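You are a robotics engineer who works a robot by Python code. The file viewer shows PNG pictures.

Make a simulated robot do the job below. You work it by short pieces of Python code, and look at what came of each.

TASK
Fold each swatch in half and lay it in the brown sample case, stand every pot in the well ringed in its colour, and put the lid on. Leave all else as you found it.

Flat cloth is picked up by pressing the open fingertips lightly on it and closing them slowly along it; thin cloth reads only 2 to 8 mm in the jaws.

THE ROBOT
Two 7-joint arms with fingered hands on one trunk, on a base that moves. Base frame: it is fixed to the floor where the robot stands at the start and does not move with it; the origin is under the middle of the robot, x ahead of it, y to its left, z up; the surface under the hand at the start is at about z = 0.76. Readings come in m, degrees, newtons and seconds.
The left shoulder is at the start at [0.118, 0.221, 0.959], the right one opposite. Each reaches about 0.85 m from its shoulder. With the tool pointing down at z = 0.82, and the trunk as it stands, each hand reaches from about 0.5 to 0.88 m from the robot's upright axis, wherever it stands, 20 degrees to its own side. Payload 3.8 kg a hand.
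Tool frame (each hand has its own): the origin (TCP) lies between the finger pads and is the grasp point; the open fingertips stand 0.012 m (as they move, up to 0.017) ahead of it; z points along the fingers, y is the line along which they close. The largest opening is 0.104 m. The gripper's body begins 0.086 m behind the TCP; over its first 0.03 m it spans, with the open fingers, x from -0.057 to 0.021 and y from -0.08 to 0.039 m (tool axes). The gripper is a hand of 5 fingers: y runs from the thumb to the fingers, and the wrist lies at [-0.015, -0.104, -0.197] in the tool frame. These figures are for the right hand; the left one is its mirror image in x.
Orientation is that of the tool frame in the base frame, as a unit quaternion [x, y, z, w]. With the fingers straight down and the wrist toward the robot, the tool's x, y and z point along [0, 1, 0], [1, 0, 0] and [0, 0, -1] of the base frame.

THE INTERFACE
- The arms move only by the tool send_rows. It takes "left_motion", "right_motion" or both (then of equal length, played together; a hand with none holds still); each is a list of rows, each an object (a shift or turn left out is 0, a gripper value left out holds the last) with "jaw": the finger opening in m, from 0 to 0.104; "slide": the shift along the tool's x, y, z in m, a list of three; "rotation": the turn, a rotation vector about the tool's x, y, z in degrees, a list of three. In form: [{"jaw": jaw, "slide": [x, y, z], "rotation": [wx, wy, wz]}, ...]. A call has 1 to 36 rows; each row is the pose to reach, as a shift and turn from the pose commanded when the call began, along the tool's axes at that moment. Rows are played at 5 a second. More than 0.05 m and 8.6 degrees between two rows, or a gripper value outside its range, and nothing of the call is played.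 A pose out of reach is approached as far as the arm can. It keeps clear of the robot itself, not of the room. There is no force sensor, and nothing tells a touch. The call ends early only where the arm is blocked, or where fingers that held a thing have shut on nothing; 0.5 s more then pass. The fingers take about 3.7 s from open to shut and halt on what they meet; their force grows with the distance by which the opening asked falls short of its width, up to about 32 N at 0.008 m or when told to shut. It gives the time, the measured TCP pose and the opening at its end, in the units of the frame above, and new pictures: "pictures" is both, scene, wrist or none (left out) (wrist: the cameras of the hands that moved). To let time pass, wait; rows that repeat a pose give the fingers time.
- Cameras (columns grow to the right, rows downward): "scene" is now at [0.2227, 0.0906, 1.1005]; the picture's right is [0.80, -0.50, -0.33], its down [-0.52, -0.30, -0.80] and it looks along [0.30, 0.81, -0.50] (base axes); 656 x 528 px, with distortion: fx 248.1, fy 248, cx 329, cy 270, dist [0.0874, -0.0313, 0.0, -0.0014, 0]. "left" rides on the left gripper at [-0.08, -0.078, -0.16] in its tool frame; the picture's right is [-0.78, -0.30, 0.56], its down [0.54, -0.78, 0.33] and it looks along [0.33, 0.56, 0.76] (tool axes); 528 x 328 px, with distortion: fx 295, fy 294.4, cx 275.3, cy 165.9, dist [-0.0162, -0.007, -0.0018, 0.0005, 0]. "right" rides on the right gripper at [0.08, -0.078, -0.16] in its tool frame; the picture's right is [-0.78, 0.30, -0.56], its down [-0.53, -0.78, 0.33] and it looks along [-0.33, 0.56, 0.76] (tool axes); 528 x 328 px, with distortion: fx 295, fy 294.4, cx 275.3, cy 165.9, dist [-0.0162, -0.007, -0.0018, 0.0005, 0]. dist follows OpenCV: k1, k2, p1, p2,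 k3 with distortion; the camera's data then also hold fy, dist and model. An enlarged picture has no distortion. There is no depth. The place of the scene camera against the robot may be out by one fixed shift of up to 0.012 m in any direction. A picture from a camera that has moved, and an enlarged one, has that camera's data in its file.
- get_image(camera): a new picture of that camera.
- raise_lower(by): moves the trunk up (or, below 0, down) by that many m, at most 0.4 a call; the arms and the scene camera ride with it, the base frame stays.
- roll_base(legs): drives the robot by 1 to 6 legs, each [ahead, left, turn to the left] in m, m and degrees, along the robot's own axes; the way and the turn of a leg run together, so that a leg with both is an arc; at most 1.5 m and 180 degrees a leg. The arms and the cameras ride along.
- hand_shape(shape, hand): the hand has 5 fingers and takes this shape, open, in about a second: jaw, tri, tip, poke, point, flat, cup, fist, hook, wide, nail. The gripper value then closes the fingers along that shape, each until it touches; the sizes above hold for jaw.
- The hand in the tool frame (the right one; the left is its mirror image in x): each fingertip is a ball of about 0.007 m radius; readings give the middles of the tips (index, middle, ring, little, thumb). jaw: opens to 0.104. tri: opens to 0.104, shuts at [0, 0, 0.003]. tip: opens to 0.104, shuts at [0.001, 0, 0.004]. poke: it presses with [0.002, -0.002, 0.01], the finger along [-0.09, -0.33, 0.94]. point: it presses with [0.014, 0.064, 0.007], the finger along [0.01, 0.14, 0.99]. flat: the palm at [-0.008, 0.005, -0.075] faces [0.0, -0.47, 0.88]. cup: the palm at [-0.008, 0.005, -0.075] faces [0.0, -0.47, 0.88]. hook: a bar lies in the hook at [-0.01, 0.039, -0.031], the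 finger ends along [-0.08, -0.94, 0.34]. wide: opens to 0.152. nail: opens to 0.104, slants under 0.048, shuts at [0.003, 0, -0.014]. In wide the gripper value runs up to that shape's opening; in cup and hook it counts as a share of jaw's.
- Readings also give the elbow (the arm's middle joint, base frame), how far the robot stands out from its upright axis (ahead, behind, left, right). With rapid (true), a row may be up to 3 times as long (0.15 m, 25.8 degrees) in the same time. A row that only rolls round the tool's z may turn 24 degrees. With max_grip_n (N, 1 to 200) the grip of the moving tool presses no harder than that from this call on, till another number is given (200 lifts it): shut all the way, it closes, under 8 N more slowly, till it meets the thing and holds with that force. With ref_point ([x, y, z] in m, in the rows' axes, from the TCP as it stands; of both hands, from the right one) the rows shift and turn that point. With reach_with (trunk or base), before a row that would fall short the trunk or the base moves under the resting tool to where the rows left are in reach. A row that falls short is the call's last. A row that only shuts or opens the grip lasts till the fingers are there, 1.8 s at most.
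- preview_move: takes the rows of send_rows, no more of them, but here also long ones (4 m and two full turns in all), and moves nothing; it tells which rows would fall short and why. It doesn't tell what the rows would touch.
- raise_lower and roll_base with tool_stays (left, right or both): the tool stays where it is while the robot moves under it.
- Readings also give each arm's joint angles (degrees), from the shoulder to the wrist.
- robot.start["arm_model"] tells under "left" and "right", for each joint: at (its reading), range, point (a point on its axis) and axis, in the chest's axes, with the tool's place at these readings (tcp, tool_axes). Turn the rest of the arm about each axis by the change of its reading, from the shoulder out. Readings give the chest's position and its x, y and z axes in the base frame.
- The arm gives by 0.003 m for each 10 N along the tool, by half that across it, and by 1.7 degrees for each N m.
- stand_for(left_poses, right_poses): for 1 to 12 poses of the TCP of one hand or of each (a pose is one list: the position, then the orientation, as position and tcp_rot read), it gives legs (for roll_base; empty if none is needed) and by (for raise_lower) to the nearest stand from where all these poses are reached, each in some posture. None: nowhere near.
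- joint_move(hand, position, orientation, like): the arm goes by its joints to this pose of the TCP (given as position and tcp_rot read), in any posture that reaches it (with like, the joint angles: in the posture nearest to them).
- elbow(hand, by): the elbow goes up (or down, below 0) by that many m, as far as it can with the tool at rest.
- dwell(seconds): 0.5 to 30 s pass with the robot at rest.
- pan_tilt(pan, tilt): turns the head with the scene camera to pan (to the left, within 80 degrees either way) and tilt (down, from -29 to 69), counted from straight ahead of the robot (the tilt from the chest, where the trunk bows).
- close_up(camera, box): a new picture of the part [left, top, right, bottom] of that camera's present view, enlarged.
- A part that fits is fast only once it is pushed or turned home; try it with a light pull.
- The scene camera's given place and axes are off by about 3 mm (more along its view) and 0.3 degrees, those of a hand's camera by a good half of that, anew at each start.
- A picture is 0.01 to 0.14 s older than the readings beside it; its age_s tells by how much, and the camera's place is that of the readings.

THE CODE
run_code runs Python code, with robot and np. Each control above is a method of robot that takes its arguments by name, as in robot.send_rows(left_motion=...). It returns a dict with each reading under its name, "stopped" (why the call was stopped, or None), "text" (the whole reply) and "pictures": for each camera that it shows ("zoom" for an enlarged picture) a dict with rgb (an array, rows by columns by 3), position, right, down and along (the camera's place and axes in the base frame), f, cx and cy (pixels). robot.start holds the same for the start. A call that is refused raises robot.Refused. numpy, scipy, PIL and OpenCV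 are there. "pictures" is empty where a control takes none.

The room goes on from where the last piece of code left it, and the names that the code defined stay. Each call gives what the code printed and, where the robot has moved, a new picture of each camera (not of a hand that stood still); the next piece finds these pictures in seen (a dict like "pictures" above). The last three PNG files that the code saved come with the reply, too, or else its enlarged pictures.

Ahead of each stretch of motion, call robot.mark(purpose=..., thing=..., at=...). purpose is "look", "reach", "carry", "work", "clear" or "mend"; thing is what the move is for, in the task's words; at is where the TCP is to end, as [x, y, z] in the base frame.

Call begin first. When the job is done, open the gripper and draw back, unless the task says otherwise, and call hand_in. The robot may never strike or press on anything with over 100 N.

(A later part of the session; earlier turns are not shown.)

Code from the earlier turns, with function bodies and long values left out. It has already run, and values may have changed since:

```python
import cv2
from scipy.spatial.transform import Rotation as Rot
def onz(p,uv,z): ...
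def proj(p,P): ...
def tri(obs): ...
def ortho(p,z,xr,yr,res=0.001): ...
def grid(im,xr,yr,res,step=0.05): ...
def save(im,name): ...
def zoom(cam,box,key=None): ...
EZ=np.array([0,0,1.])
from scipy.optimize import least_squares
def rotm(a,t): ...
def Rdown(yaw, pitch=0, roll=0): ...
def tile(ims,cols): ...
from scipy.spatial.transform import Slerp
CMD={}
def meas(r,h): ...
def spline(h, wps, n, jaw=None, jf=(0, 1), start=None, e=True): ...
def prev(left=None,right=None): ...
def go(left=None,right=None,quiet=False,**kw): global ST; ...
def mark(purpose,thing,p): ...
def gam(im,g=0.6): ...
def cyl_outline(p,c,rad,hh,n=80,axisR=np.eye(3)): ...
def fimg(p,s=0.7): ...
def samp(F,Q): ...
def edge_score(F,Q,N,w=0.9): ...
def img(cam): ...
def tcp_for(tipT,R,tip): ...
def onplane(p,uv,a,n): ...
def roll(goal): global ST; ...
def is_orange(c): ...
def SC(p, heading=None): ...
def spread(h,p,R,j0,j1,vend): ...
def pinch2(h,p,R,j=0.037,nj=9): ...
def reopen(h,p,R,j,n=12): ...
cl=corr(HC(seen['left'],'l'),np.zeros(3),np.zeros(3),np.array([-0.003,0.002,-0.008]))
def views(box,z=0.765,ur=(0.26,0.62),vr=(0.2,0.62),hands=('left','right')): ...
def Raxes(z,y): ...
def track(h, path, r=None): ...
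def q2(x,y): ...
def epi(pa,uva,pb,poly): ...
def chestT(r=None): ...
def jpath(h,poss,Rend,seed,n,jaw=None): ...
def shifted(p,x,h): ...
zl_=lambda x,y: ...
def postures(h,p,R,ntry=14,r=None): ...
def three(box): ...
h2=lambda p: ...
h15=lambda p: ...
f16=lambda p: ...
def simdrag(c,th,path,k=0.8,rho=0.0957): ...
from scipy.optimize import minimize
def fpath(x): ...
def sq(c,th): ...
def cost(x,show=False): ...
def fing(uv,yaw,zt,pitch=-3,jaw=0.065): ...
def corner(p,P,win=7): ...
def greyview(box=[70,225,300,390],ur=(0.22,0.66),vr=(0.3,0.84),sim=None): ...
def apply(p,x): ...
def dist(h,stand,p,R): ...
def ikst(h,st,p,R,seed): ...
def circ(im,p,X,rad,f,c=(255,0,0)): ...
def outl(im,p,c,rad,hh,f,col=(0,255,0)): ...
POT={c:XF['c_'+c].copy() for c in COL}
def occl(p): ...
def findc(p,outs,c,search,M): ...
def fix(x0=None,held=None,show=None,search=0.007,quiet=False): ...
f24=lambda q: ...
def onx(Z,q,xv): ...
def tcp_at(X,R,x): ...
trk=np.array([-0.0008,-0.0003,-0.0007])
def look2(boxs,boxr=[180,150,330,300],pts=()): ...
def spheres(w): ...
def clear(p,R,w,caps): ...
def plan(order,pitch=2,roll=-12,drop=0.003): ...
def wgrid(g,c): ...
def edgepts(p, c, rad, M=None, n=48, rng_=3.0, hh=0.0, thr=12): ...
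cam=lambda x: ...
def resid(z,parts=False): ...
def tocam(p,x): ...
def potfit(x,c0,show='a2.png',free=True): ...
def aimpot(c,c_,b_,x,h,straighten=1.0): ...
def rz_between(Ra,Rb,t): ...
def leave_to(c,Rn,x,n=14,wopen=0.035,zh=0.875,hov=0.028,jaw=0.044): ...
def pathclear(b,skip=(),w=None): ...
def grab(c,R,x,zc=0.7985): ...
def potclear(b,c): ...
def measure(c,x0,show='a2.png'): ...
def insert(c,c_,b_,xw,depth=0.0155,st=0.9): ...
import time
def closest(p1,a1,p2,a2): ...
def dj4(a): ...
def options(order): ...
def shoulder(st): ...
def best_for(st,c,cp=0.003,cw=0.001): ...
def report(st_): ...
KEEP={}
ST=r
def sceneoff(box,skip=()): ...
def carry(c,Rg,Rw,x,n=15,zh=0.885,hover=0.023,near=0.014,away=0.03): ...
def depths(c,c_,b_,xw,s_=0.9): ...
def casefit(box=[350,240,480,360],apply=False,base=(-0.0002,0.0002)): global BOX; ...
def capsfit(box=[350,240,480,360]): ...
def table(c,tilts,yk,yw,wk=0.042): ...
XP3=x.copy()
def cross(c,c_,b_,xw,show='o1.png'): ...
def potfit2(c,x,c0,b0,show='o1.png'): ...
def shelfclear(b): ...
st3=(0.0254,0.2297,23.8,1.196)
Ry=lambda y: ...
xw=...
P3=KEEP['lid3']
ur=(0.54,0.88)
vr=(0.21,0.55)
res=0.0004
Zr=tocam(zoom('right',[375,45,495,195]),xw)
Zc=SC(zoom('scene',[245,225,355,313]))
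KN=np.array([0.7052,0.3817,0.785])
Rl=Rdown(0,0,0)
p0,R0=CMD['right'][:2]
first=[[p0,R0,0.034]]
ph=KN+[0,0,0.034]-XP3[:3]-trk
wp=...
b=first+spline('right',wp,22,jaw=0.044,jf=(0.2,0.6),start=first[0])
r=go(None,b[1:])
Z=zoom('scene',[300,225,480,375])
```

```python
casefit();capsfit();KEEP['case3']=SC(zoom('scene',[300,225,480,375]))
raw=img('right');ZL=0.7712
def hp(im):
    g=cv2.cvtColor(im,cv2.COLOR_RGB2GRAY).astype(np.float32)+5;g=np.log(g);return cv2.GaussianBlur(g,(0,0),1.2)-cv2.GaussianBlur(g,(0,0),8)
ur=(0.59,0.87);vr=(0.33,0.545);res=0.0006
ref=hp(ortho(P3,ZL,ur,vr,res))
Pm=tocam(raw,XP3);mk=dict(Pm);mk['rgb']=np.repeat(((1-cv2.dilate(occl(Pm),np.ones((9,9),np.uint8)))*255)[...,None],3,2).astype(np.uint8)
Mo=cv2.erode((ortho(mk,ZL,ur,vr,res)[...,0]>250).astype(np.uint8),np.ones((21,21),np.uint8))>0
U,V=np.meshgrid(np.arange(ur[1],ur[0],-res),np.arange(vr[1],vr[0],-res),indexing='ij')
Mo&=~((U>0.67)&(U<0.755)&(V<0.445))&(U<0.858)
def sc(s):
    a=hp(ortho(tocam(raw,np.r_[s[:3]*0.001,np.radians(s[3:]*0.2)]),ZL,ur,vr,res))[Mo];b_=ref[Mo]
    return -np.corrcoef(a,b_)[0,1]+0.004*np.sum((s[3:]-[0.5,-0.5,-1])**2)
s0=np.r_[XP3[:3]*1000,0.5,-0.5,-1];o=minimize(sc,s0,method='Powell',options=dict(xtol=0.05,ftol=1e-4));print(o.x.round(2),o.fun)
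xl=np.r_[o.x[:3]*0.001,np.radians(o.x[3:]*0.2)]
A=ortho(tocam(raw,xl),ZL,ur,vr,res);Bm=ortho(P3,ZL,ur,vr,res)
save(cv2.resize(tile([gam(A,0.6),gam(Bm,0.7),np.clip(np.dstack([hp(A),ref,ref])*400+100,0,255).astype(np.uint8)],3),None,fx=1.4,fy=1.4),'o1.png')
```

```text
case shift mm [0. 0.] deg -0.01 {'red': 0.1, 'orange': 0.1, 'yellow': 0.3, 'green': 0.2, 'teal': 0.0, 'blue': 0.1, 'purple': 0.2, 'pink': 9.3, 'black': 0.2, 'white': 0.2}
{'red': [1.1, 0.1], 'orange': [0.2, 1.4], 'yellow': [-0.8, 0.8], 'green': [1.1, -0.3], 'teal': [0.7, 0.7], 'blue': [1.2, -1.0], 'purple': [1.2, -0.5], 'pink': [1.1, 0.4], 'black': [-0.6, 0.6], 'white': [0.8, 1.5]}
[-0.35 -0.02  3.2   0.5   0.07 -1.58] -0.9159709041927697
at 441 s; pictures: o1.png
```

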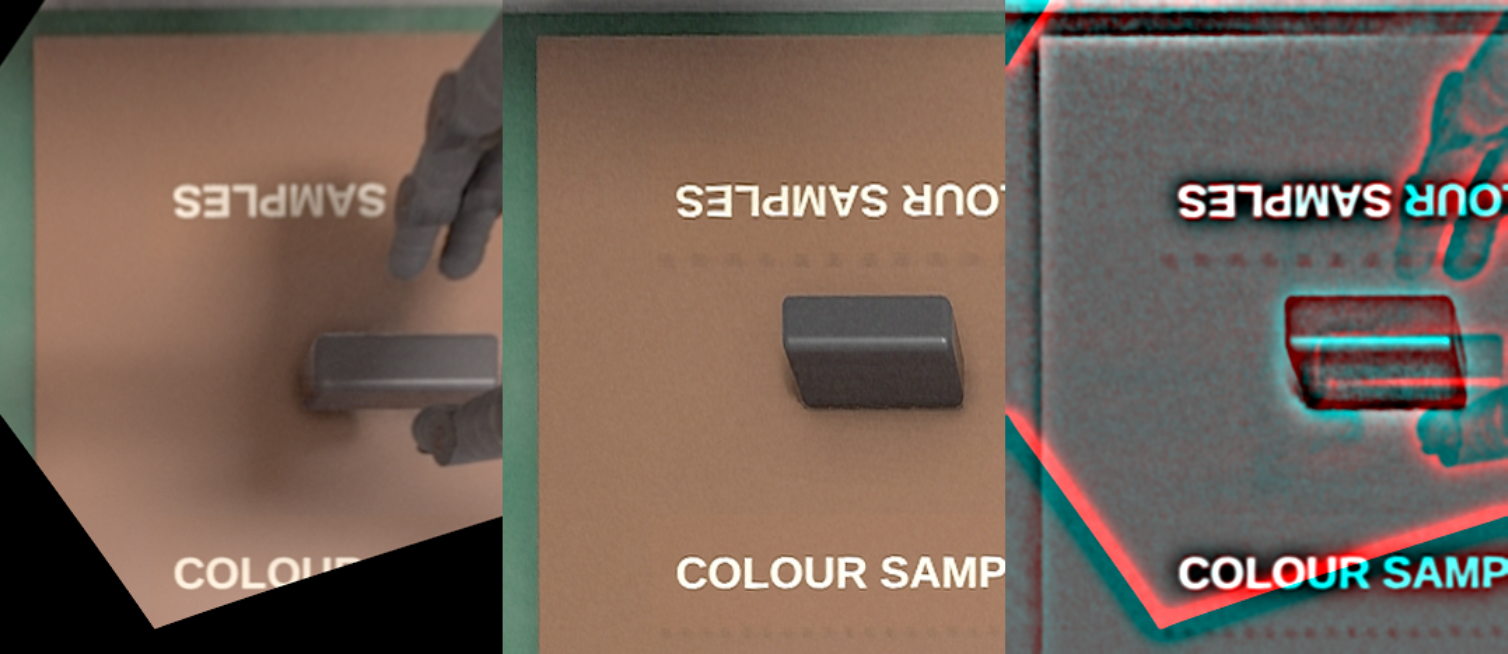

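```python
q=ST['right_joint angles'];st2=(0.007,0.199,-2.9,1.196)
for p in [(0.705,0.382,0.783),(0.69,0.37,0.84),(0.62,0.32,0.875),(0.55,0.22,0.878),(0.52,0.15,0.878)]:
    o=ikst('right',st3,p,Rl,q);print(p,o);q=o[0] if o else q
for t in (0.25,0.5,0.75,1):
    s_=tuple(np.array(st3)+(np.array(st2)-st3)*t);o=ikst('right',s_,(0.55,0.22,0.878),Rl,q);print(t,o);q=o[0] if o else q
for p in [(0.5,0.13,0.878),(0.454,0.05,0.87),(0.454,0.05,0.835)]:
    o=ikst('right',st2,p,Rl,q);print(p,o);q=o[0] if o else q
```

```text
(0.705, 0.382, 0.783) (array([ 76.,  13., -93.,  45.,  43., -56.,  76.]), 36, array([0.41, 0.12, 1.09]))
(0.69, 0.37, 0.84) (array([ 80.,  22., -92.,  63.,  44., -65.,  79.]), 45, array([0.43, 0.08, 1.12]))
(0.62, 0.32, 0.875) (array([ 82.,  39., -93.,  94.,  41., -76.,  88.]), 39, array([ 0.43, -0.01,  1.14]))
(0.55, 0.22, 0.878) (array([ 81.,  61., -95., 121.,  37., -79.,  94.]), 23, array([ 0.39, -0.11,  1.15]))
(0.52, 0.15, 0.878) (array([ 80.,  77., -97., 133.,  33., -74.,  92.]), 11, array([ 0.34, -0.17,  1.16]))
0.25 (array([ 82.,  49., -95., 114.,  38., -78.,  91.]), 30, array([ 0.38, -0.11,  1.14]))
0.5 (array([ 83.,  38., -95., 106.,  39., -76.,  87.]), 38, array([ 0.36, -0.11,  1.13]))
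0.75 (array([ 83.,  27., -95.,  97.,  40., -74.,  84.]), 41, array([ 0.34, -0.1 ,  1.13]))
1 (array([ 83.,  16., -95.,  89.,  42., -72.,  80.]), 39, array([ 0.31, -0.09,  1.13]))
(0.5, 0.13, 0.878) (array([ 84.,  36., -97., 110.,  39., -72.,  82.]), 34, array([ 0.27, -0.18,  1.14]))
(0.454, 0.05, 0.87) (array([  83.,   54., -100.,  124.,   35.,  -68.,   81.]), 20, array([ 0.21, -0.25,  1.15]))
(0.454, 0.05, 0.835) (array([  80.,   53., -102.,  121.,   30.,  -65.,   83.]), 23, array([ 0.21, -0.25,  1.13]))
at 441 s; pictures: none, as the robot has not moved
```

```python
err=meas(ST,'right')[0]-CMD['right'][0];err=0.5*(err+trk)
pg=np.array([0.7052+0.001,0.3817,ZL+0.0155])-xl[:3]-err;print(pg,err)
b=spline('right',[(pg+[0,0,0.013],Rl),(pg,Rl)],3)
mark('reach','lid',pg);r=go(None,b+[[pg,Rl,0.0],[pg,Rl,0.0]],max_grip_n=25)
Z=zoom('scene',[175,170,315,282]);save(gam(Z['rgb'],0.7),'o1.png')
```

```text
[0.707  0.3815 0.7842] [-0.0005  0.0003 -0.0007]
t 443.7 stopped None [("right joints allow a turn about the tool's z of", [20.0, -40.0])]
right p [0.707  0.381  0.7837] err mm [-0.1 -0.5 -0.5] rot err [ 0.1  0.2 -0.2] w 0.0134 q [75.4, 13.6, -92.4, 46.8, 42.4, -57.0, 76.5] elb [0.42 0.12 1.09]
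   tips [[0.0108, 0.0129, 0.0031], [-0.009, 0.0145, 0.0031], [-0.0241, -0.0065, -0.062], [-0.0351, -0.0058, -0.0684], [-0.0001, -0.0171, 0.0038]]
chest [0.0284 0.2267 1.1951] base [ 0.0254  0.2297 23.8   ]
at 444 s; pictures: scene, right, o1.png
```

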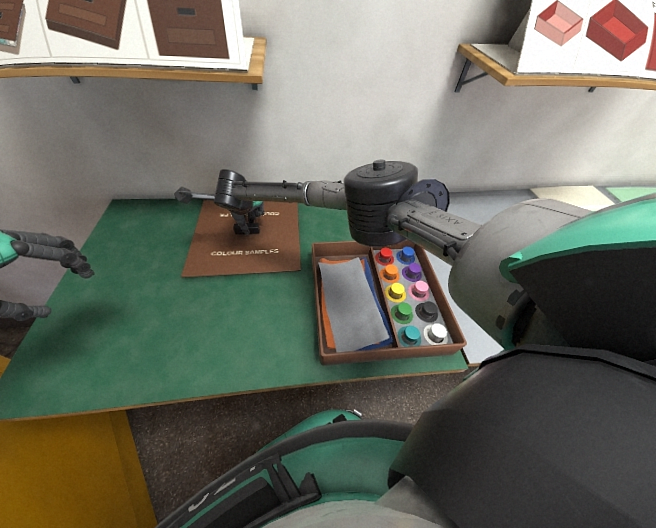

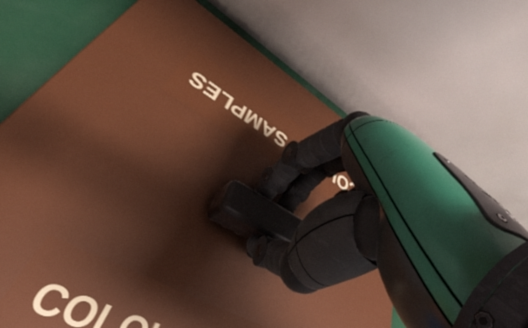

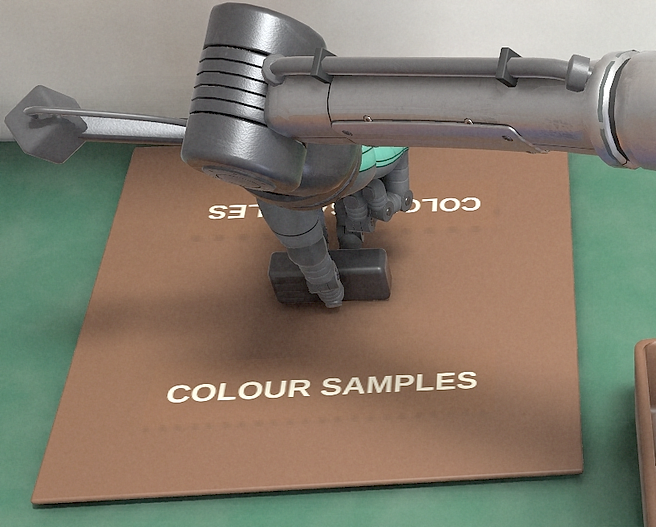

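```python
p0=CMD['right'][0]
b=spline('right',[(p0+[0,0,0.03],Rl),(p0+[-0.035,0,0.075],Rl),(p0+[-0.08,-0.015,0.095],Rl)],10);track('right',b)
mark('carry','lid',(0.454,0.05,0.84));r=go(None,b)
Z=zoom('scene',[150,160,330,305]);save(gam(Z['rgb'],0.7),'o1.png')
```

```text
right 3 [ 80.  19. -91.  58.  43. -64.  78.] elb [0.43 0.09 1.11] wr [0.6  0.37 1.03] 0.0
   right 7 [ 82.  27. -91.  79.  42. -75.  85.] elb [0.44 0.05 1.13] wr [0.54 0.36 1.07] 0.0002
   right 9 [ 83.  30. -91.  86.  42. -78.  88.] elb [0.44 0.04 1.13] wr [0.52 0.35 1.08] 0.0001
t 446.1 stopped None [("right joints allow a turn about the tool's z of", [70.0, -130.0])]
right p [0.6271 0.3662 0.8784] err mm [ 0.1 -0.3 -0.8] rot err [ 0.2  0.1 -0.2] w 0.0134 q [83.5, 30.1, -92.7, 85.7, 42.9, -76.9, 88.5] elb [0.44 0.04 1.14]
   tips [[0.0095, 0.0132, 0.0035], [-0.0098, 0.0139, 0.0031], [-0.0257, -0.0044, -0.0653], [-0.0363, -0.0068, -0.0711], [-0.0005, -0.0177, 0.0031]]
chest [0.0284 0.2268 1.1952] base [ 0.0254  0.2297 23.8   ]
at 446 s; pictures: scene, right, o1.png
```

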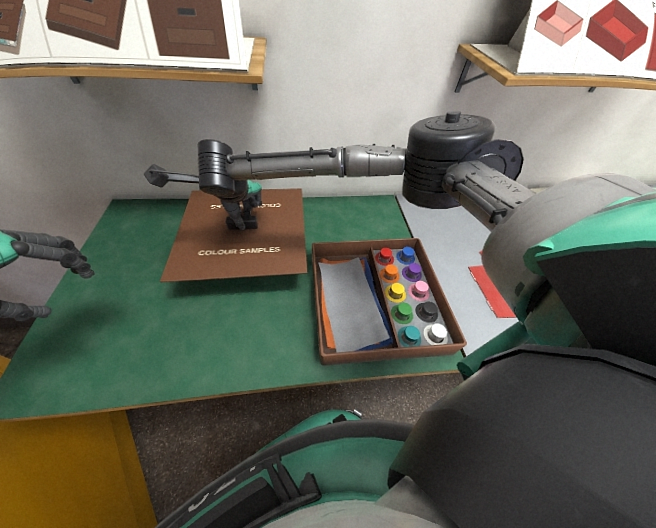

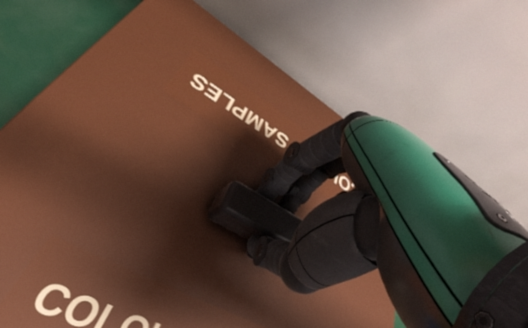

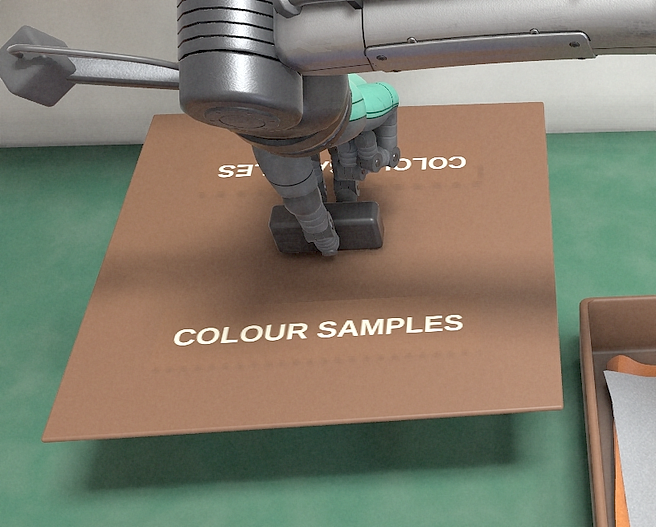

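```python
def lineedge(P,A,B_,n=40,rng_=4.0,thr=6):
    # subpixel edge points near the picture of the segment A-B
    F=fimg(P,0.8);Q=proj(P,A+(B_-A)*np.linspace(0.06,0.94,n)[:,None]);tg=np.gradient(Q,axis=0);N=np.c_[tg[:,1],-tg[:,0]];N/=np.linalg.norm(N,axis=1,keepdims=True)
    s=np.arange(-rng_,rng_+0.01,0.1);G=np.linalg.norm(samp(F,Q[:,None]+(s[None,:,None]+0.7)*N[:,None])-samp(F,Q[:,None]+(s[None,:,None]-0.7)*N[:,None]),axis=-1)
    k=G.argmax(1);E=Q+s[k][:,None]*N;H,W=F.shape[:2]
    ok=(G.max(1)>thr)&(k>0)&(k<len(s)-1)&(E[:,0]>3)&(E[:,0]<W-4)&(E[:,1]>3)&(E[:,1]<H-4);return E[ok]
def linepos(P,A,B_,ax,**k):
    A,B_=np.array(A,float),np.array(B_,float);E=lineedge(P,A,B_,**k)
    if len(E)<5: return None
    X=onz(P,E,A[2]);t=X[:,1-ax]-(A+B_)[1-ax]/2
    o=least_squares(lambda s:(s[0]+s[1]*t-X[:,ax])/0.0002,[np.median(X[:,ax]),0],loss='cauchy',x_scale=0.001);return round(o.x[0],4),round(np.degrees(o.x[1]),2),len(E),round(float(np.median(np.abs(o.fun)))*0.2,2)
for nm,P in (('S3',P3),('S2',KEEP['lid'])):
  for z in (0.771,0.769):
    k=(1.312-z)/(1.312-0.771);c0=P['position'];f=lambda u,v,zz=z:(c0[0]+(u-c0[0])*k,c0[1]+(v-c0[1])*k,zz)
    print(nm,z,'back',linepos(P,f(0.8555,0.232),f(0.8555,0.53),0),'left',linepos(P,f(0.553,0.53),f(0.8555,0.53),1),'right',linepos(P,f(0.553,0.232),f(0.8555,0.232),1),'front',linepos(P,f(0.549,0.232),f(0.549,0.53),0))
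for nm,P in (('S3',KEEP['case3']),('S2 (before the nudge)',KEEP['case'])):
    print(nm,'back',linepos(P,(0.606,-0.1,0.82),(0.606,0.2,0.82),0),'left',linepos(P,(0.302,0.2,0.82 if 'S2' in nm else 0.762),(0.606,0.2,0.82 if 'S2' in nm else 0.762),1),'right',linepos(P,(0.302,-0.1,0.82),(0.606,-0.1,0.82),1),'front bottom',linepos(P,(0.302,-0.1,0.76),(0.302,0.2,0.76),0),'front inner',linepos(P,(0.307,-0.1,0.82),(0.307,0.2,0.82),0),P['position'])
```

```text
S3 0.771 back (np.float64(0.8555), np.float64(-0.17), 40, 0.12) left (np.float64(0.5301), np.float64(0.17), 40, 0.08) right (np.float64(0.2321), np.float64(0.08), 40, 0.1) front (np.float64(0.5505), np.float64(-0.24), 40, 0.1)
S3 0.769 back (np.float64(0.8581), np.float64(-0.17), 40, 0.12) left (np.float64(0.5312), np.float64(0.17), 40, 0.08) right (np.float64(0.2321), np.float64(0.08), 40, 0.1) front (np.float64(0.552), np.float64(-0.24), 40, 0.1)
S2 0.771 back (np.float64(0.8556), np.float64(-0.29), 34, 0.27) left (np.float64(0.5299), np.float64(0.15), 30, 0.12) right (np.float64(0.2318), np.float64(0.08), 40, 0.09) front (np.float64(0.5506), np.float64(-0.24), 40, 0.11)
S2 0.769 back (np.float64(0.8583), np.float64(-0.29), 34, 0.27) left (np.float64(0.5311), np.float64(0.15), 30, 0.12) right (np.float64(0.232), np.float64(0.08), 40, 0.09) front (np.float64(0.5521), np.float64(-0.24), 40, 0.11)
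S3 back (np.float64(0.6026), np.float64(-0.01), 40, 0.11) left (np.float64(0.1995), np.float64(-0.04), 40, 0.09) right (np.float64(-0.1008), np.float64(-0.0), 40, 0.07) front bottom (np.float64(0.3026), np.float64(0.17), 40, 0.19) front inner (np.float64(0.3077), np.float64(0.08), 39, 0.08) [0.1449 0.225  1.3101]
S2 (before the nudge) back (np.float64(0.6036), np.float64(0.29), 38, 0.09) left (np.float64(0.1996), np.float64(-0.37), 40, 0.07) right (np.float64(-0.1006), np.float64(-0.37), 36, 0.08) front bottom (np.float64(0.3006), np.float64(0.34), 34, 0.18) front inner (np.float64(0.3058), np.float64(0.31), 34, 0.1) [0.1273 0.1927 1.3123]
at 446 s; pictures: none, as the robot has not moved
```

```python
ZL=0.7685
def lidortho(P,c,Rm,res=0.0005,h=0.16):
    xs=np.arange(h,-h-1e-9,-res);X,Y=np.meshgrid(xs,xs,indexing='ij');Pp=c+np.stack([X,Y,0*X],-1).reshape(-1,3)@Rm.T
    uv=proj(P,Pp).astype(np.float32);return cv2.remap(np.ascontiguousarray(P['rgb']),uv[:,0].reshape(X.shape),uv[:,1].reshape(X.shape),cv2.INTER_CUBIC),X,Y
Rz=lambda a:rotm(EZ,np.radians(a))
def symsc(s):
    im,X,Y=lidortho(P3,np.array([0.7072+s[0]*0.001,0.382+s[1]*0.001,ZL]),Rz(0.17));g=hp(im);m=(np.abs(np.abs(X)-0.08)<0.014)&(np.abs(Y)<0.1)
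    return -np.corrcoef(g[m],g[::-1,::-1][m])[0,1]
o=minimize(symsc,[0,0],method='Nelder-Mead',options=dict(xatol=0.02,initial_simplex=[[0,0],[0.5,0],[0,0.5]]));LC0=np.array([0.7072+o.x[0]*0.001,0.382+o.x[1]*0.001,ZL]);print(LC0,o.fun)
imr,LX,LY=lidortho(P3,LC0,Rz(0.17));gr=hp(imr);TM=(np.abs(np.abs(LX)-0.08)<0.013)&(np.abs(LY)<0.098)
gr=np.where(LX<0,gr,gr[::-1,::-1])   # the nearer, sharper text serves for both
LB=dict(back=0.8588-LC0[0],left=0.5315-LC0[1],right=0.2321-LC0[1],front=0.5524+0.003*0.75-LC0[0]);print(LB)
TP=np.c_[LX[TM],LY[TM],0*LX[TM]][::3];TV=gr[TM][::3]
EDG={'back':((LB['back'],-0.15,0),(LB['back'],0.15,0)),'left':((-0.152,LB['left'],0),(0.152,LB['left'],0)),'right':((-0.152,LB['right'],0),(0.152,LB['right'],0)),'front':((LB['front'],-0.15,-0.003),(LB['front'],0.15,-0.003))}
def lidfit(Ps,c0,rv0=np.zeros(3),show='o1.png',use=('back','left','right','front'),wide=True):
    pose=lambda s:(c0+s[:3]*0.001,Rot.from_rotvec(rv0+np.radians(s[3:]*0.4)).as_matrix())
    G=[]
    for P in Ps:
        pxmm=P['f']/np.linalg.norm(c0-P['position'])*0.001;g=np.log(cv2.cvtColor(P['rgb'],cv2.COLOR_RGB2GRAY).astype(np.float32)+5)
        G.append([(cv2.GaussianBlur(g,(0,0),max(k*pxmm,0.4))-cv2.GaussianBlur(g,(0,0),4*pxmm))[...,None] for k in (1.5,0.5)]+[fimg(P,0.8)])
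    t=np.linspace(0.04,0.96,50)[:,None]
    def sc(s,lev):
        c,Rm=pose(s);tot=0
        for P,g in zip(Ps,G):
            uv=proj(P,c+TP@Rm.T);H,W=P['rgb'].shape[:2];ok=(uv[:,0]>2)&(uv[:,0]<W-3)&(uv[:,1]>2)&(uv[:,1]<H-3)
            a=np.clip(samp(g[lev],uv)[...,0],-0.25,0.4)*ok;tot+=3*(a@TV)/(TV@TV)
            for k in use:
                A,B_=np.array(EDG[k]);Q=proj(P,c+(A+(B_-A)*t)@Rm.T);tg=np.gradient(Q,axis=0);N=np.c_[tg[:,1],-tg[:,0]];N/=np.linalg.norm(N,axis=1,keepdims=True)
                ok=(Q[:,0]>4)&(Q[:,0]<W-5)&(Q[:,1]>4)&(Q[:,1]<H-5)
                if ok.sum()>3: tot+=0.1*edge_score(g[2],Q[ok],N[ok],(2.5,0.8)[lev])*ok.mean()
        return -tot
    S0=[np.zeros(6)]
    if wide:
        S0=[np.array([a,b_,0,0,0,y]) for a in np.arange(-6,6.1,1.5) for b_ in np.arange(-6,6.1,1.5) for y in (-4,-2,0,2,4)];S0.sort(key=lambda s:sc(s,0));S0=S0[:2]
    best=None
    for s in S0:
        for lev in (0,0,1,1):
            o=minimize(sc,s,args=(lev,),method='Nelder-Mead',options=dict(xatol=0.02,fatol=1e-4,maxfev=900,initial_simplex=s+np.r_[np.zeros((1,6)),np.eye(6)*(1.2,0.5)[lev]]));s=o.x
        if best is None or o.fun<best.fun: best=o
    c,Rm=pose(best.x);print('lid centre',c.round(4),'turn deg',np.degrees(Rot.from_matrix(Rm).as_rotvec()).round(2),'score',round(-best.fun,2))
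    if show:
        P=Ps[0];im=cv2.resize(gam(P['rgb'],0.7),None,fx=2,fy=2,interpolation=cv2.INTER_CUBIC)
        for k in EDG:
            A,B_=np.array(EDG[k])
            for q in proj(P,c+(A+(B_-A)*np.linspace(0,1,40)[:,None])@Rm.T)*2+0.5: cv2.circle(im,(int(q[0]*16),int(q[1]*16)),16,(0,255,0),-1,cv2.LINE_AA,4)
        for q in proj(P,c+TP[TV>0.25][::3]@Rm.T)*2+0.5: im[int(round(q[1]))%im.shape[0],int(round(q[0]))%im.shape[1]]=(255,0,0)
        save(im,show)
    return c,Rm
t0=time.time()
_=lidfit([P3],LC0,np.radians([0,0,0.17]),show=None,wide=False)
_=lidfit([KEEP['lid']],LC0,np.radians([0,0,0.17]),show=None,wide=False)
pT,RTl=meas(ST,'right')
cl,Rlid=lidfit([SC(zoom('scene',[150,160,330,305]))],LC0+pT-np.array([0.707,0.381,0.7837]));print(cl-pT,time.time()-t0)
```

```text
[0.7075 0.3824 0.7685] -0.9790677062362763
{'back': np.float64(0.15132473454475404), 'left': np.float64(0.14908648920059203), 'right': np.float64(-0.15031351079940794), 'front': np.float64(-0.152825265455246)}
Traceback (most recent call last):
  File "code277", line 51, in <module>
    _=lidfit([P3],LC0,np.radians([0,0,0.17]),show=None,wide=False)
  File "code277", line 39, in lidfit
    o=minimize(sc,s,args=(lev,),method='Nelder-Mead',options=dict(xatol=0.02,fatol=1e-4,maxfev=900,initial_simplex=s+np.r_[np.zeros((1,6)),np.eye(6)*(1.2,0.5)[lev]]));s=o.x
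  File "code277", line 27, in sc
    a=np.clip(samp(g[lev],uv)[...,0],-0.25,0.4)*ok;tot+=3*(a@TV)/(TV@TV)
              ~~~~^^^^^^^^^^^
  File "code29", line 18, in samp
    return np.stack([map_coordinates(F[...,c],[Q[...,1].ravel(),Q[...,0].ravel()],order=1,mode='nearest') for c in range(3)],-1).reshape(Q.shape[:-1]+(3,))
                                     ~^^^^^^^
IndexError: index 1 is out of bounds for axis 2 with size 1
at 446 s; pictures: none, as the robot has not moved
```

```python
from scipy.ndimage import map_coordinates
def lidfit(Ps,c0,rv0=np.zeros(3),show='o1.png',use=('back','left','right','front'),wide=True):
    pose=lambda s:(c0+s[:3]*0.001,Rot.from_rotvec(rv0+np.radians(s[3:]*0.4)).as_matrix())
    G=[]
    for P in Ps:
        pxmm=P['f']/np.linalg.norm(c0-P['position'])*0.001;g=np.log(cv2.cvtColor(P['rgb'],cv2.COLOR_RGB2GRAY).astype(np.float32)+5)
        G.append([(cv2.GaussianBlur(g,(0,0),max(k*pxmm,0.4))-cv2.GaussianBlur(g,(0,0),4*pxmm)) for k in (1.5,0.5)]+[fimg(P,0.8)])
    t=np.linspace(0.04,0.96,50)[:,None]
    def sc(s,lev):
        c,Rm=pose(s);tot=0
        for P,g in zip(Ps,G):
            uv=proj(P,c+TP@Rm.T);H,W=P['rgb'].shape[:2];ok=(uv[:,0]>2)&(uv[:,0]<W-3)&(uv[:,1]>2)&(uv[:,1]<H-3)
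            a=np.clip(map_coordinates(g[lev],[uv[:,1],uv[:,0]],order=1,mode='nearest'),-0.25,0.4)*ok;tot+=3*(a@TV)/(TV@TV)
            for k in use:
                A,B_=np.array(EDG[k]);Q=proj(P,c+(A+(B_-A)*t)@Rm.T);tg=np.gradient(Q,axis=0);N=np.c_[tg[:,1],-tg[:,0]];N/=np.linalg.norm(N,axis=1,keepdims=True)
                ok=(Q[:,0]>4)&(Q[:,0]<W-5)&(Q[:,1]>4)&(Q[:,1]<H-5)
                if ok.sum()>3: tot+=0.1*edge_score(g[2],Q[ok],N[ok],(2.5,0.8)[lev])*ok.mean()
        return -tot
    S0=[np.zeros(6)]
    if wide:
        S0=[np.array([a,b_,0,0,0,y]) for a in np.arange(-6,6.1,1.5) for b_ in np.arange(-6,6.1,1.5) for y in (-4,-2,0,2,4)];S0.sort(key=lambda s:sc(s,0));S0=S0[:2]
    best=None
    for s in S0:
        for lev in (0,0,1,1):
            o=minimize(sc,s,args=(lev,),method='Nelder-Mead',options=dict(xatol=0.02,fatol=1e-4,maxfev=700,initial_simplex=s+np.r_[np.zeros((1,6)),np.eye(6)*(1.2,0.5)[lev]]));s=o.x
        if best is None or o.fun<best.fun: best=o
    c,Rm=pose(best.x);print('lid centre',c.round(4),'turn deg',np.degrees(Rot.from_matrix(Rm).as_rotvec()).round(2),'score',round(-best.fun,2))
    if show:
        P=Ps[0];im=cv2.resize(gam(P['rgb'],0.7),None,fx=2,fy=2,interpolation=cv2.INTER_CUBIC)
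        for k in EDG:
            A,B_=np.array(EDG[k])
            for q in proj(P,c+(A+(B_-A)*np.linspace(0,1,40)[:,None])@Rm.T)*2+0.5: cv2.circle(im,(int(q[0]*16),int(q[1]*16)),16,(0,255,0),-1,cv2.LINE_AA,4)
        for q in proj(P,c+TP[TV>0.25]@Rm.T)*2+0.5: im[int(round(q[1]))%im.shape[0],int(round(q[0]))%im.shape[1]]=(255,0,0)
        save(im,show)
    return c,Rm
LOFF=np.array([-0.0005,-0.0003,0])
t0=time.time()
_=lidfit([P3],LC0,np.radians([0,0,0.17]),show=None,wide=False)
pT,RTl=meas(ST,'right')
cl,Rlid=lidfit([SC(zoom('scene',[150,160,330,305]))],LC0+pT-np.array([0.707,0.381,0.7837]));print(cl-pT,time.time()-t0)
```

```text
lid centre [0.7075 0.3824 0.7685] turn deg [-0.01  0.01  0.17] score 5.28
lid centre [0.6275 0.3668 0.8644] turn deg [-0.85 -0.22  0.02] score 4.39
[ 0.0004  0.0006 -0.014 ] 8.412701845169067
at 446 s; pictures: o1.png
```

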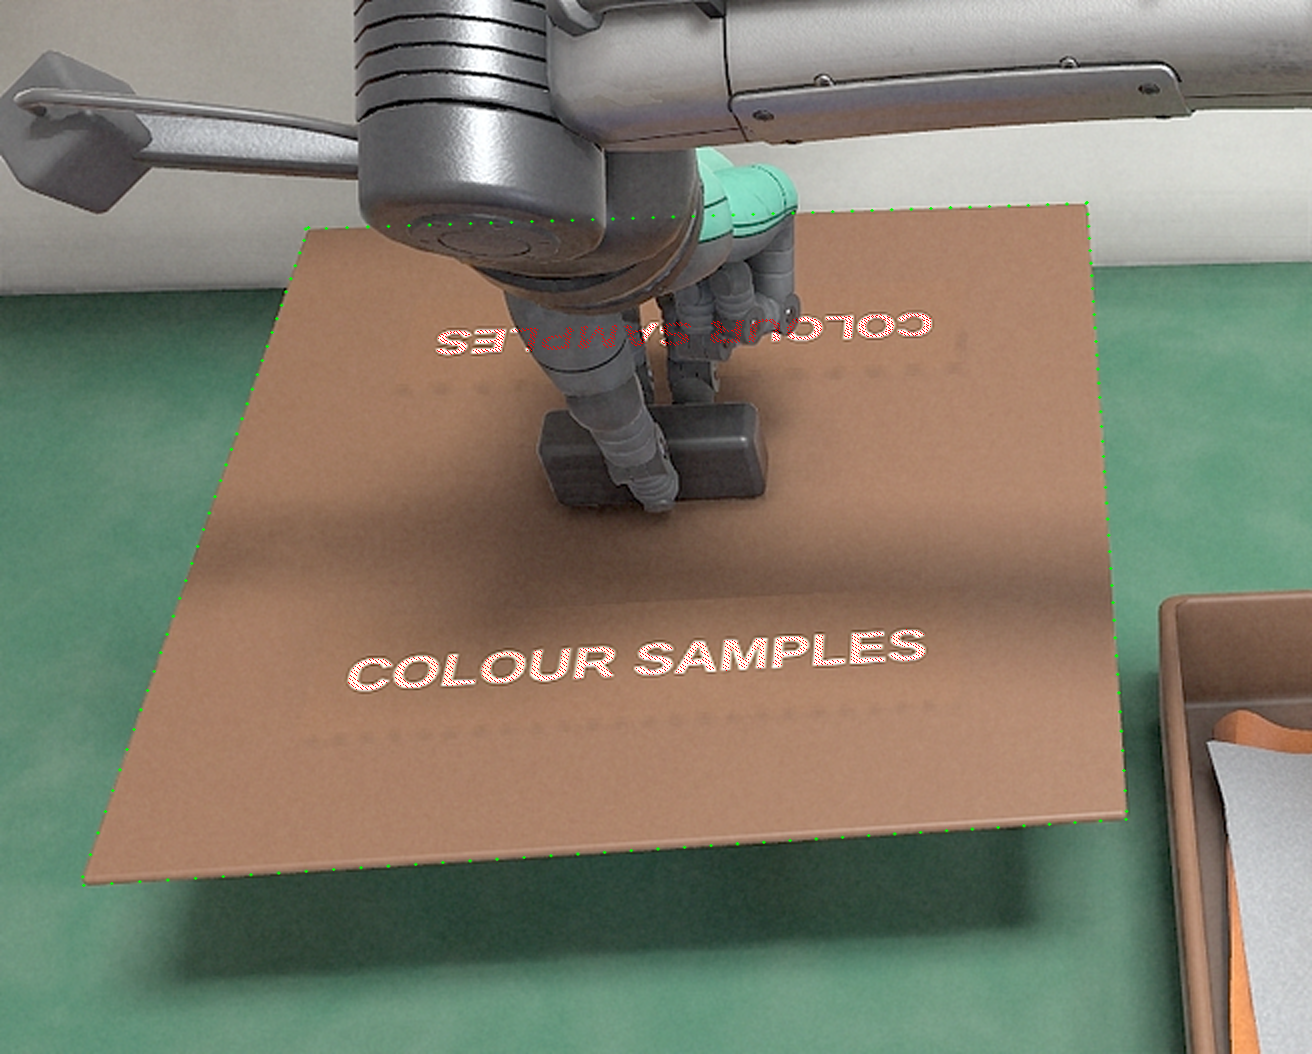

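```python
lid_in_tool=(RTl.T@(cl-pT),RTl.T@Rlid)
mark('carry','lid',(0.454,0.05,0.84));r=roll((0.007,0.199,-2.9))
print(CMD['right'])
```

```text
t 448.0 stopped None []
left p [0.4747 0.3313 0.9904] err mm [0. 0. 0.] rot err [0. 0. 0.] w 0.0489 q [31.8, 63.3, -24.7, 121.3, -92.9, 55.8, 160.5] elb [0.16 0.67 1.08]
   tips [[-0.0058, 0.0327, 0.0042], [0.0116, 0.0318, 0.0046], [0.0278, 0.0314, 0.0014], [0.0431, 0.0342, -0.0118], [-0.0001, -0.0336, 0.0028]]
right p [0.6077 0.0529 0.8781] err mm [0. 0. 0.] rot err [0. 0. 0.] w 0.0134 q [83.5, 30.0, -92.8, 85.8, 42.5, -77.0, 88.7] elb [ 0.29 -0.16  1.14]
   tips [[0.0095, 0.0132, 0.0035], [-0.0098, 0.0139, 0.0031], [-0.0257, -0.0044, -0.0653], [-0.0363, -0.0068, -0.0711], [-0.0005, -0.0177, 0.0031]]
chest [0.0103 0.1979 1.1954] base [ 0.0124  0.196  -2.8   ]
[array([0.6077, 0.0529, 0.8781]), array([[ 0.4528,  0.8916,  0.0027],
       [ 0.8916, -0.4528, -0.0009],
       [ 0.0004,  0.0028, -1.    ]]), 0.0]
at 448 s; pictures: scene, right, left
```

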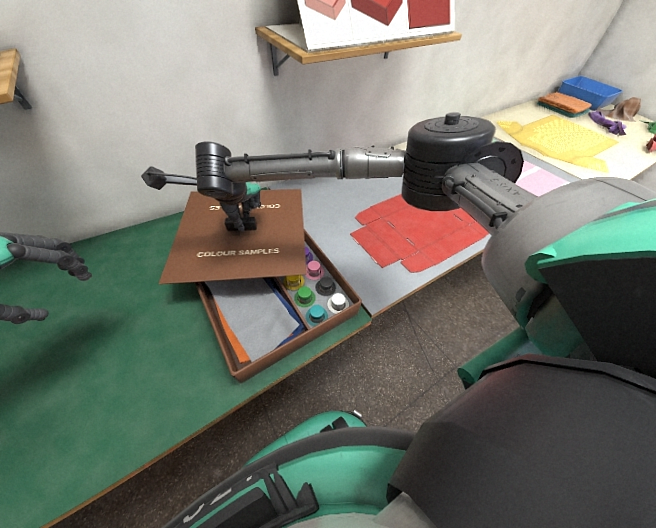

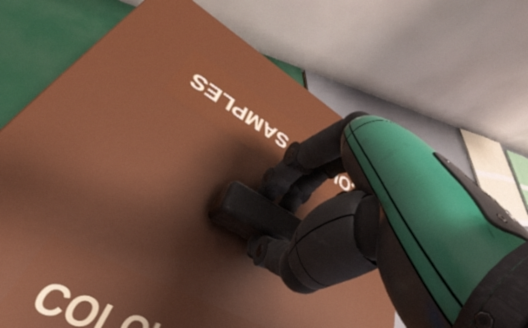

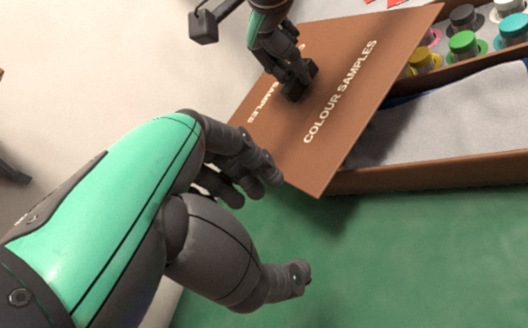

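```python
P=SC(zoom('scene',[190,240,375,390]));M=np.zeros(P['rgb'].shape[:2],np.uint8);save(gam(P['rgb'],0.7),'o2.png')
for k in ('green','black','teal','white','pink'):
    f=findc(P,[cyl_outline(P,POT[k],0.0157,0.0112)],POT[k],0.005,M);print(k,((onz(P,f[0],POT[k][2])[0]-POT[k])*1000).round(1),round(f[1],1))
def casewalls(P):
    print('left',linepos(P,(0.302,0.2,0.82),(0.47,0.2,0.82),1),'right',linepos(P,(0.302,-0.1,0.82),(0.47,-0.1,0.82),1),'front bottom',linepos(P,(0.302,-0.1,0.76),(0.302,0.2,0.76),0),'front inner',linepos(P,(0.307,-0.1,0.82),(0.307,0.2,0.82),0),P['position'])
casewalls(P)
pT,RTl=meas(ST,'right');Rg=RTl@lid_in_tool[1]
cl,Rlid=lidfit([SC(zoom('scene',[150,160,330,305]))],pT+RTl@lid_in_tool[0],Rot.from_matrix(Rg).as_rotvec());print(cl-pT)
```

```text
green [-0.8  0.1  0. ] 5.8
black [-0.4  0.6  0. ] 6.1
teal [ 4.3 -3.1  0. ] 6.4
white [-0.4  0.5  0. ] 7.9
pink [-0.5  0.5  0. ] 7.2
left (np.float64(0.1998), np.float64(-0.06), 40, 0.1) right (np.float64(-0.1002), np.float64(0.03), 40, 0.07) front bottom (np.float64(0.3015), np.float64(0.12), 40, 0.25) front inner (np.float64(0.3074), np.float64(0.0), 39, 0.11) [0.1175 0.1397 1.3103]
lid centre [0.6096 0.0526 0.864 ] turn deg [ -1.19  -0.19 -26.71] score 4.34
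[ 0.0018 -0.0003 -0.0141]
at 448 s; pictures: o2.png, o1.png
```

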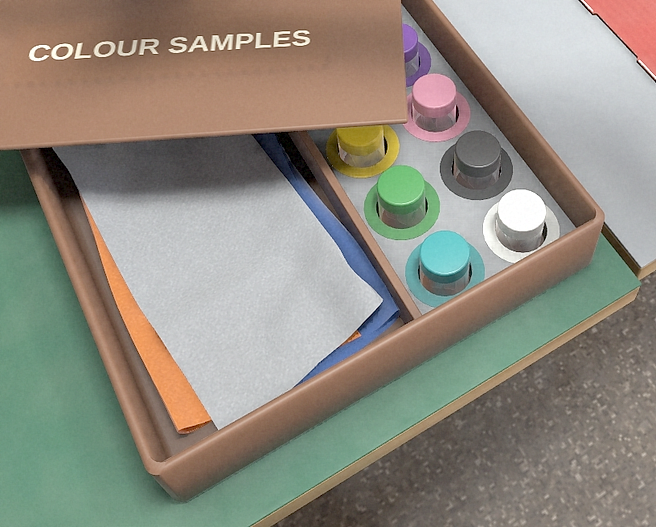

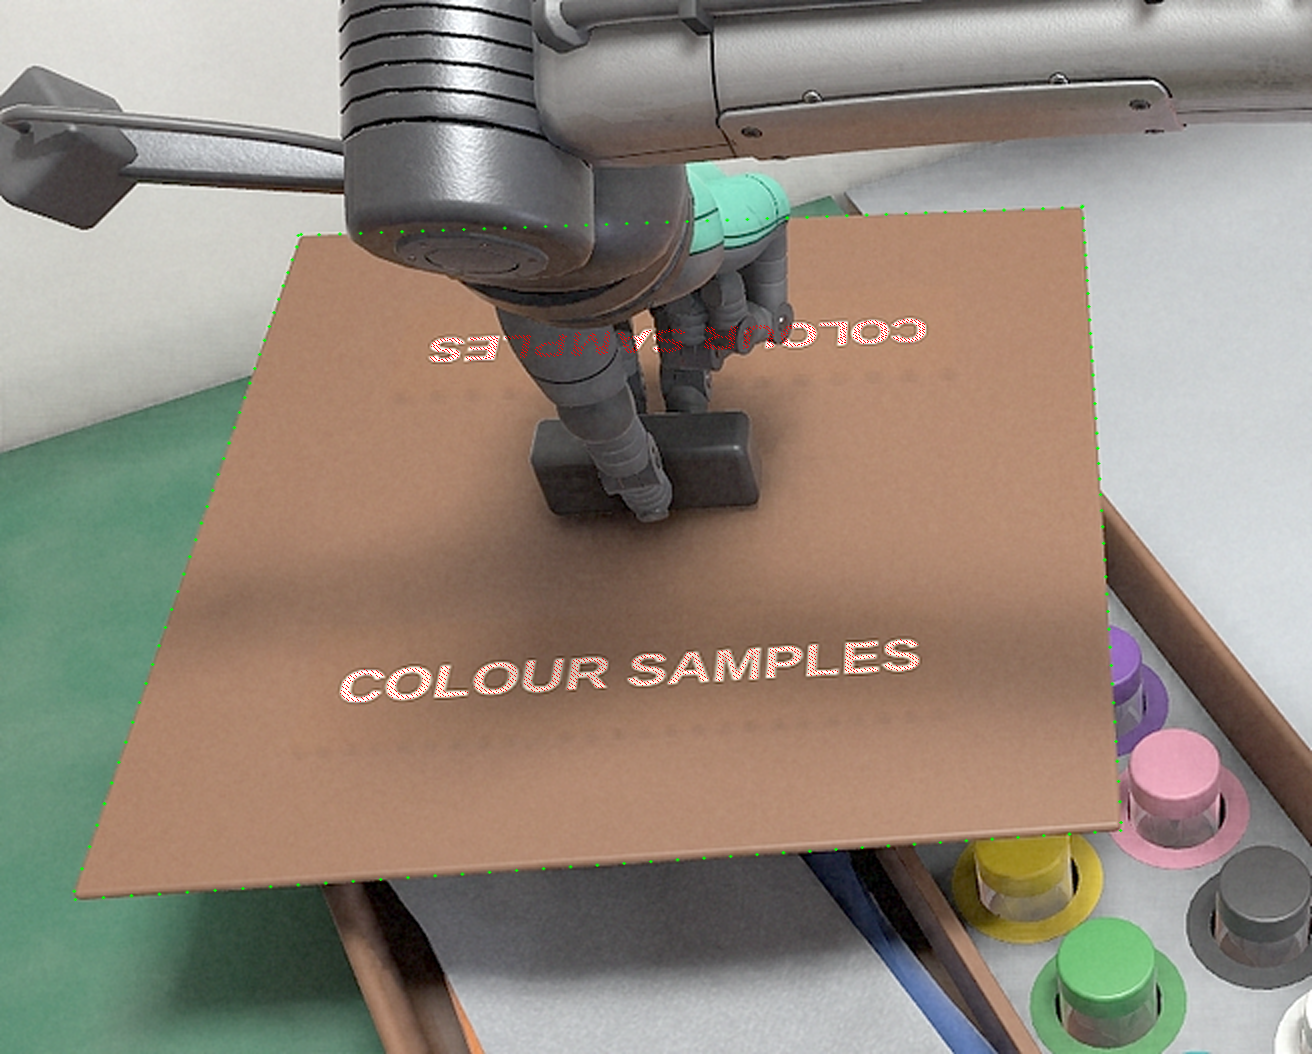

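```python
Pz=SC(zoom('scene',[260,250,370,338]));im=cv2.resize(gam(Pz['rgb'],0.7),None,fx=1.6,fy=1.6,interpolation=cv2.INTER_CUBIC)
for k in ('green','black','teal','white','pink'): outl(im,Pz,POT[k]+[-0.0005,0.0005,0],0.0157,0.0112,1.6)
save(im,'o1.png')
CC=np.array([0.4535,0.0499])
def lidaim(cl,Rlid,ztop,shift=(0,0)):
    pR,R_=meas(ST,'right');Q=Rlid.T;off=Q@(cl+Rlid@LOFF-pR);err=pR-CMD['right'][0]
    return np.r_[CC+shift,ztop]-off-err,Q@CMD['right'][1]
p1,R1=lidaim(cl,Rlid,0.841);p1=p1-trk*0.5;print(p1,np.degrees(Rot.from_matrix(R1@Rl.T).as_rotvec()))
p0,R0=CMD['right'][:2];sl=Slerp([0,1],Rot.from_matrix([R0,R1]))
b=spline('right',[(np.r_[p0[:2]+(p1-p0)[:2]*0.6,0.876],sl(0.65).as_matrix()),(np.r_[p0[:2]+(p1-p0)[:2]*0.95,0.867],sl(0.98).as_matrix()),(p1,R1)],11);track('right',b);prev(None,b)
```

```text
[0.4528 0.0495 0.8555] [ 1.1288  0.2977 -0.2161]
   right 3 [ 83.  39. -94. 101.  41. -74.  87.] elb [ 0.27 -0.2   1.14] wr [0.45 0.07 1.07] 0.0
   right 7 [ 82.  51. -97. 119.  37. -70.  83.] elb [ 0.23 -0.24  1.14] wr [0.38 0.04 1.07] 0.0
   right 10 [ 80.  55. -99. 124.  33. -67.  82.] elb [ 0.21 -0.26  1.14] wr [0.35 0.03 1.05] 0.0003
every row is in reach
right fingertips at the last pose, as now bent (base frame): [[0.445, 0.149, 0.852], [0.45, 0.13, 0.853], [0.435, 0.111, 0.921], [0.436, 0.098, 0.926], [0.416, 0.134, 0.853]]
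at 448 s; pictures: scene, o1.png
```

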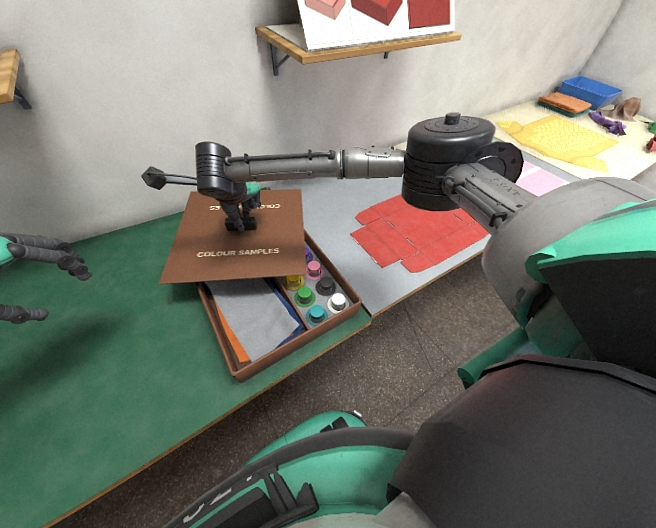

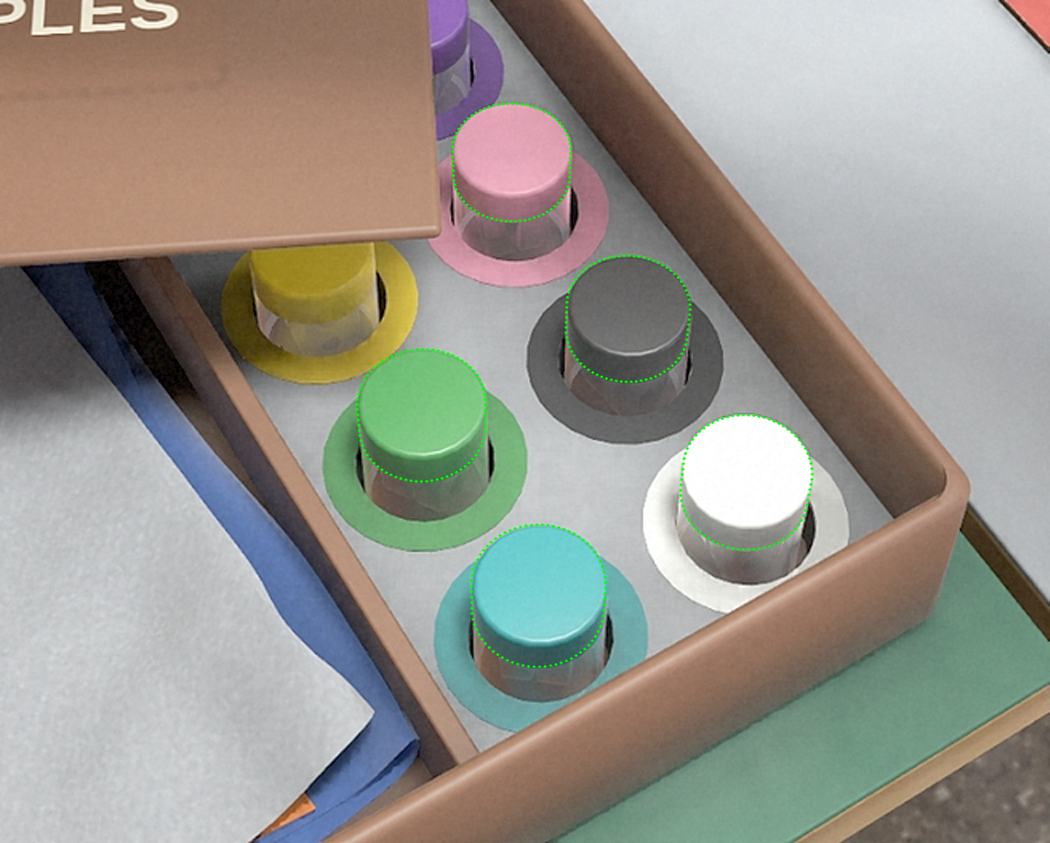

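```python
r=go(None,b)
pT,RTl=meas(ST,'right');P=SC(zoom('scene',[165,215,375,390]))
cl,Rlid=lidfit([P],np.r_[CC,0.841]);print(cl+Rlid@LOFF-np.r_[CC,0.823],cl-pT)
casewalls(P)
save(cv2.resize(gam(zoom('left',[250,0,528,210])['rgb'],0.6),None,fx=2,fy=2,interpolation=cv2.INTER_CUBIC),'o2.png')
```

```text
t 450.7 stopped None [("right joints allow a turn about the tool's z of", [110.0, -230.0])]
right p [0.4523 0.049  0.8562] err mm [-0.5 -0.6  0.7] rot err [0.1 0.1 0. ] w 0.0132 q [80.5, 55.0, -99.6, 124.1, 33.2, -66.6, 82.0] elb [ 0.21 -0.26  1.14]
   tips [[0.0095, 0.0132, 0.0035], [-0.0096, 0.0144, 0.0042], [-0.0257, -0.0044, -0.0653], [-0.0363, -0.0068, -0.0711], [-0.0009, -0.0168, 0.0036]]
chest [0.0097 0.1967 1.1955] base [ 0.0123  0.1958 -2.8   ]
lid centre [0.4536 0.048  0.8414] turn deg [1.24 0.44 1.73] score 4.28
[-0.0004 -0.0022  0.0184] [ 0.0013 -0.001  -0.0148]
left (np.float64(0.1998), np.float64(-0.16), 33, 0.25) right None front bottom (np.float64(0.3025), np.float64(0.13), 40, 0.29) front inner (np.float64(0.3068), np.float64(-0.25), 36, 0.85) [0.1171 0.1384 1.3102]
at 451 s; pictures: scene, right, o1.png, o2.png
```

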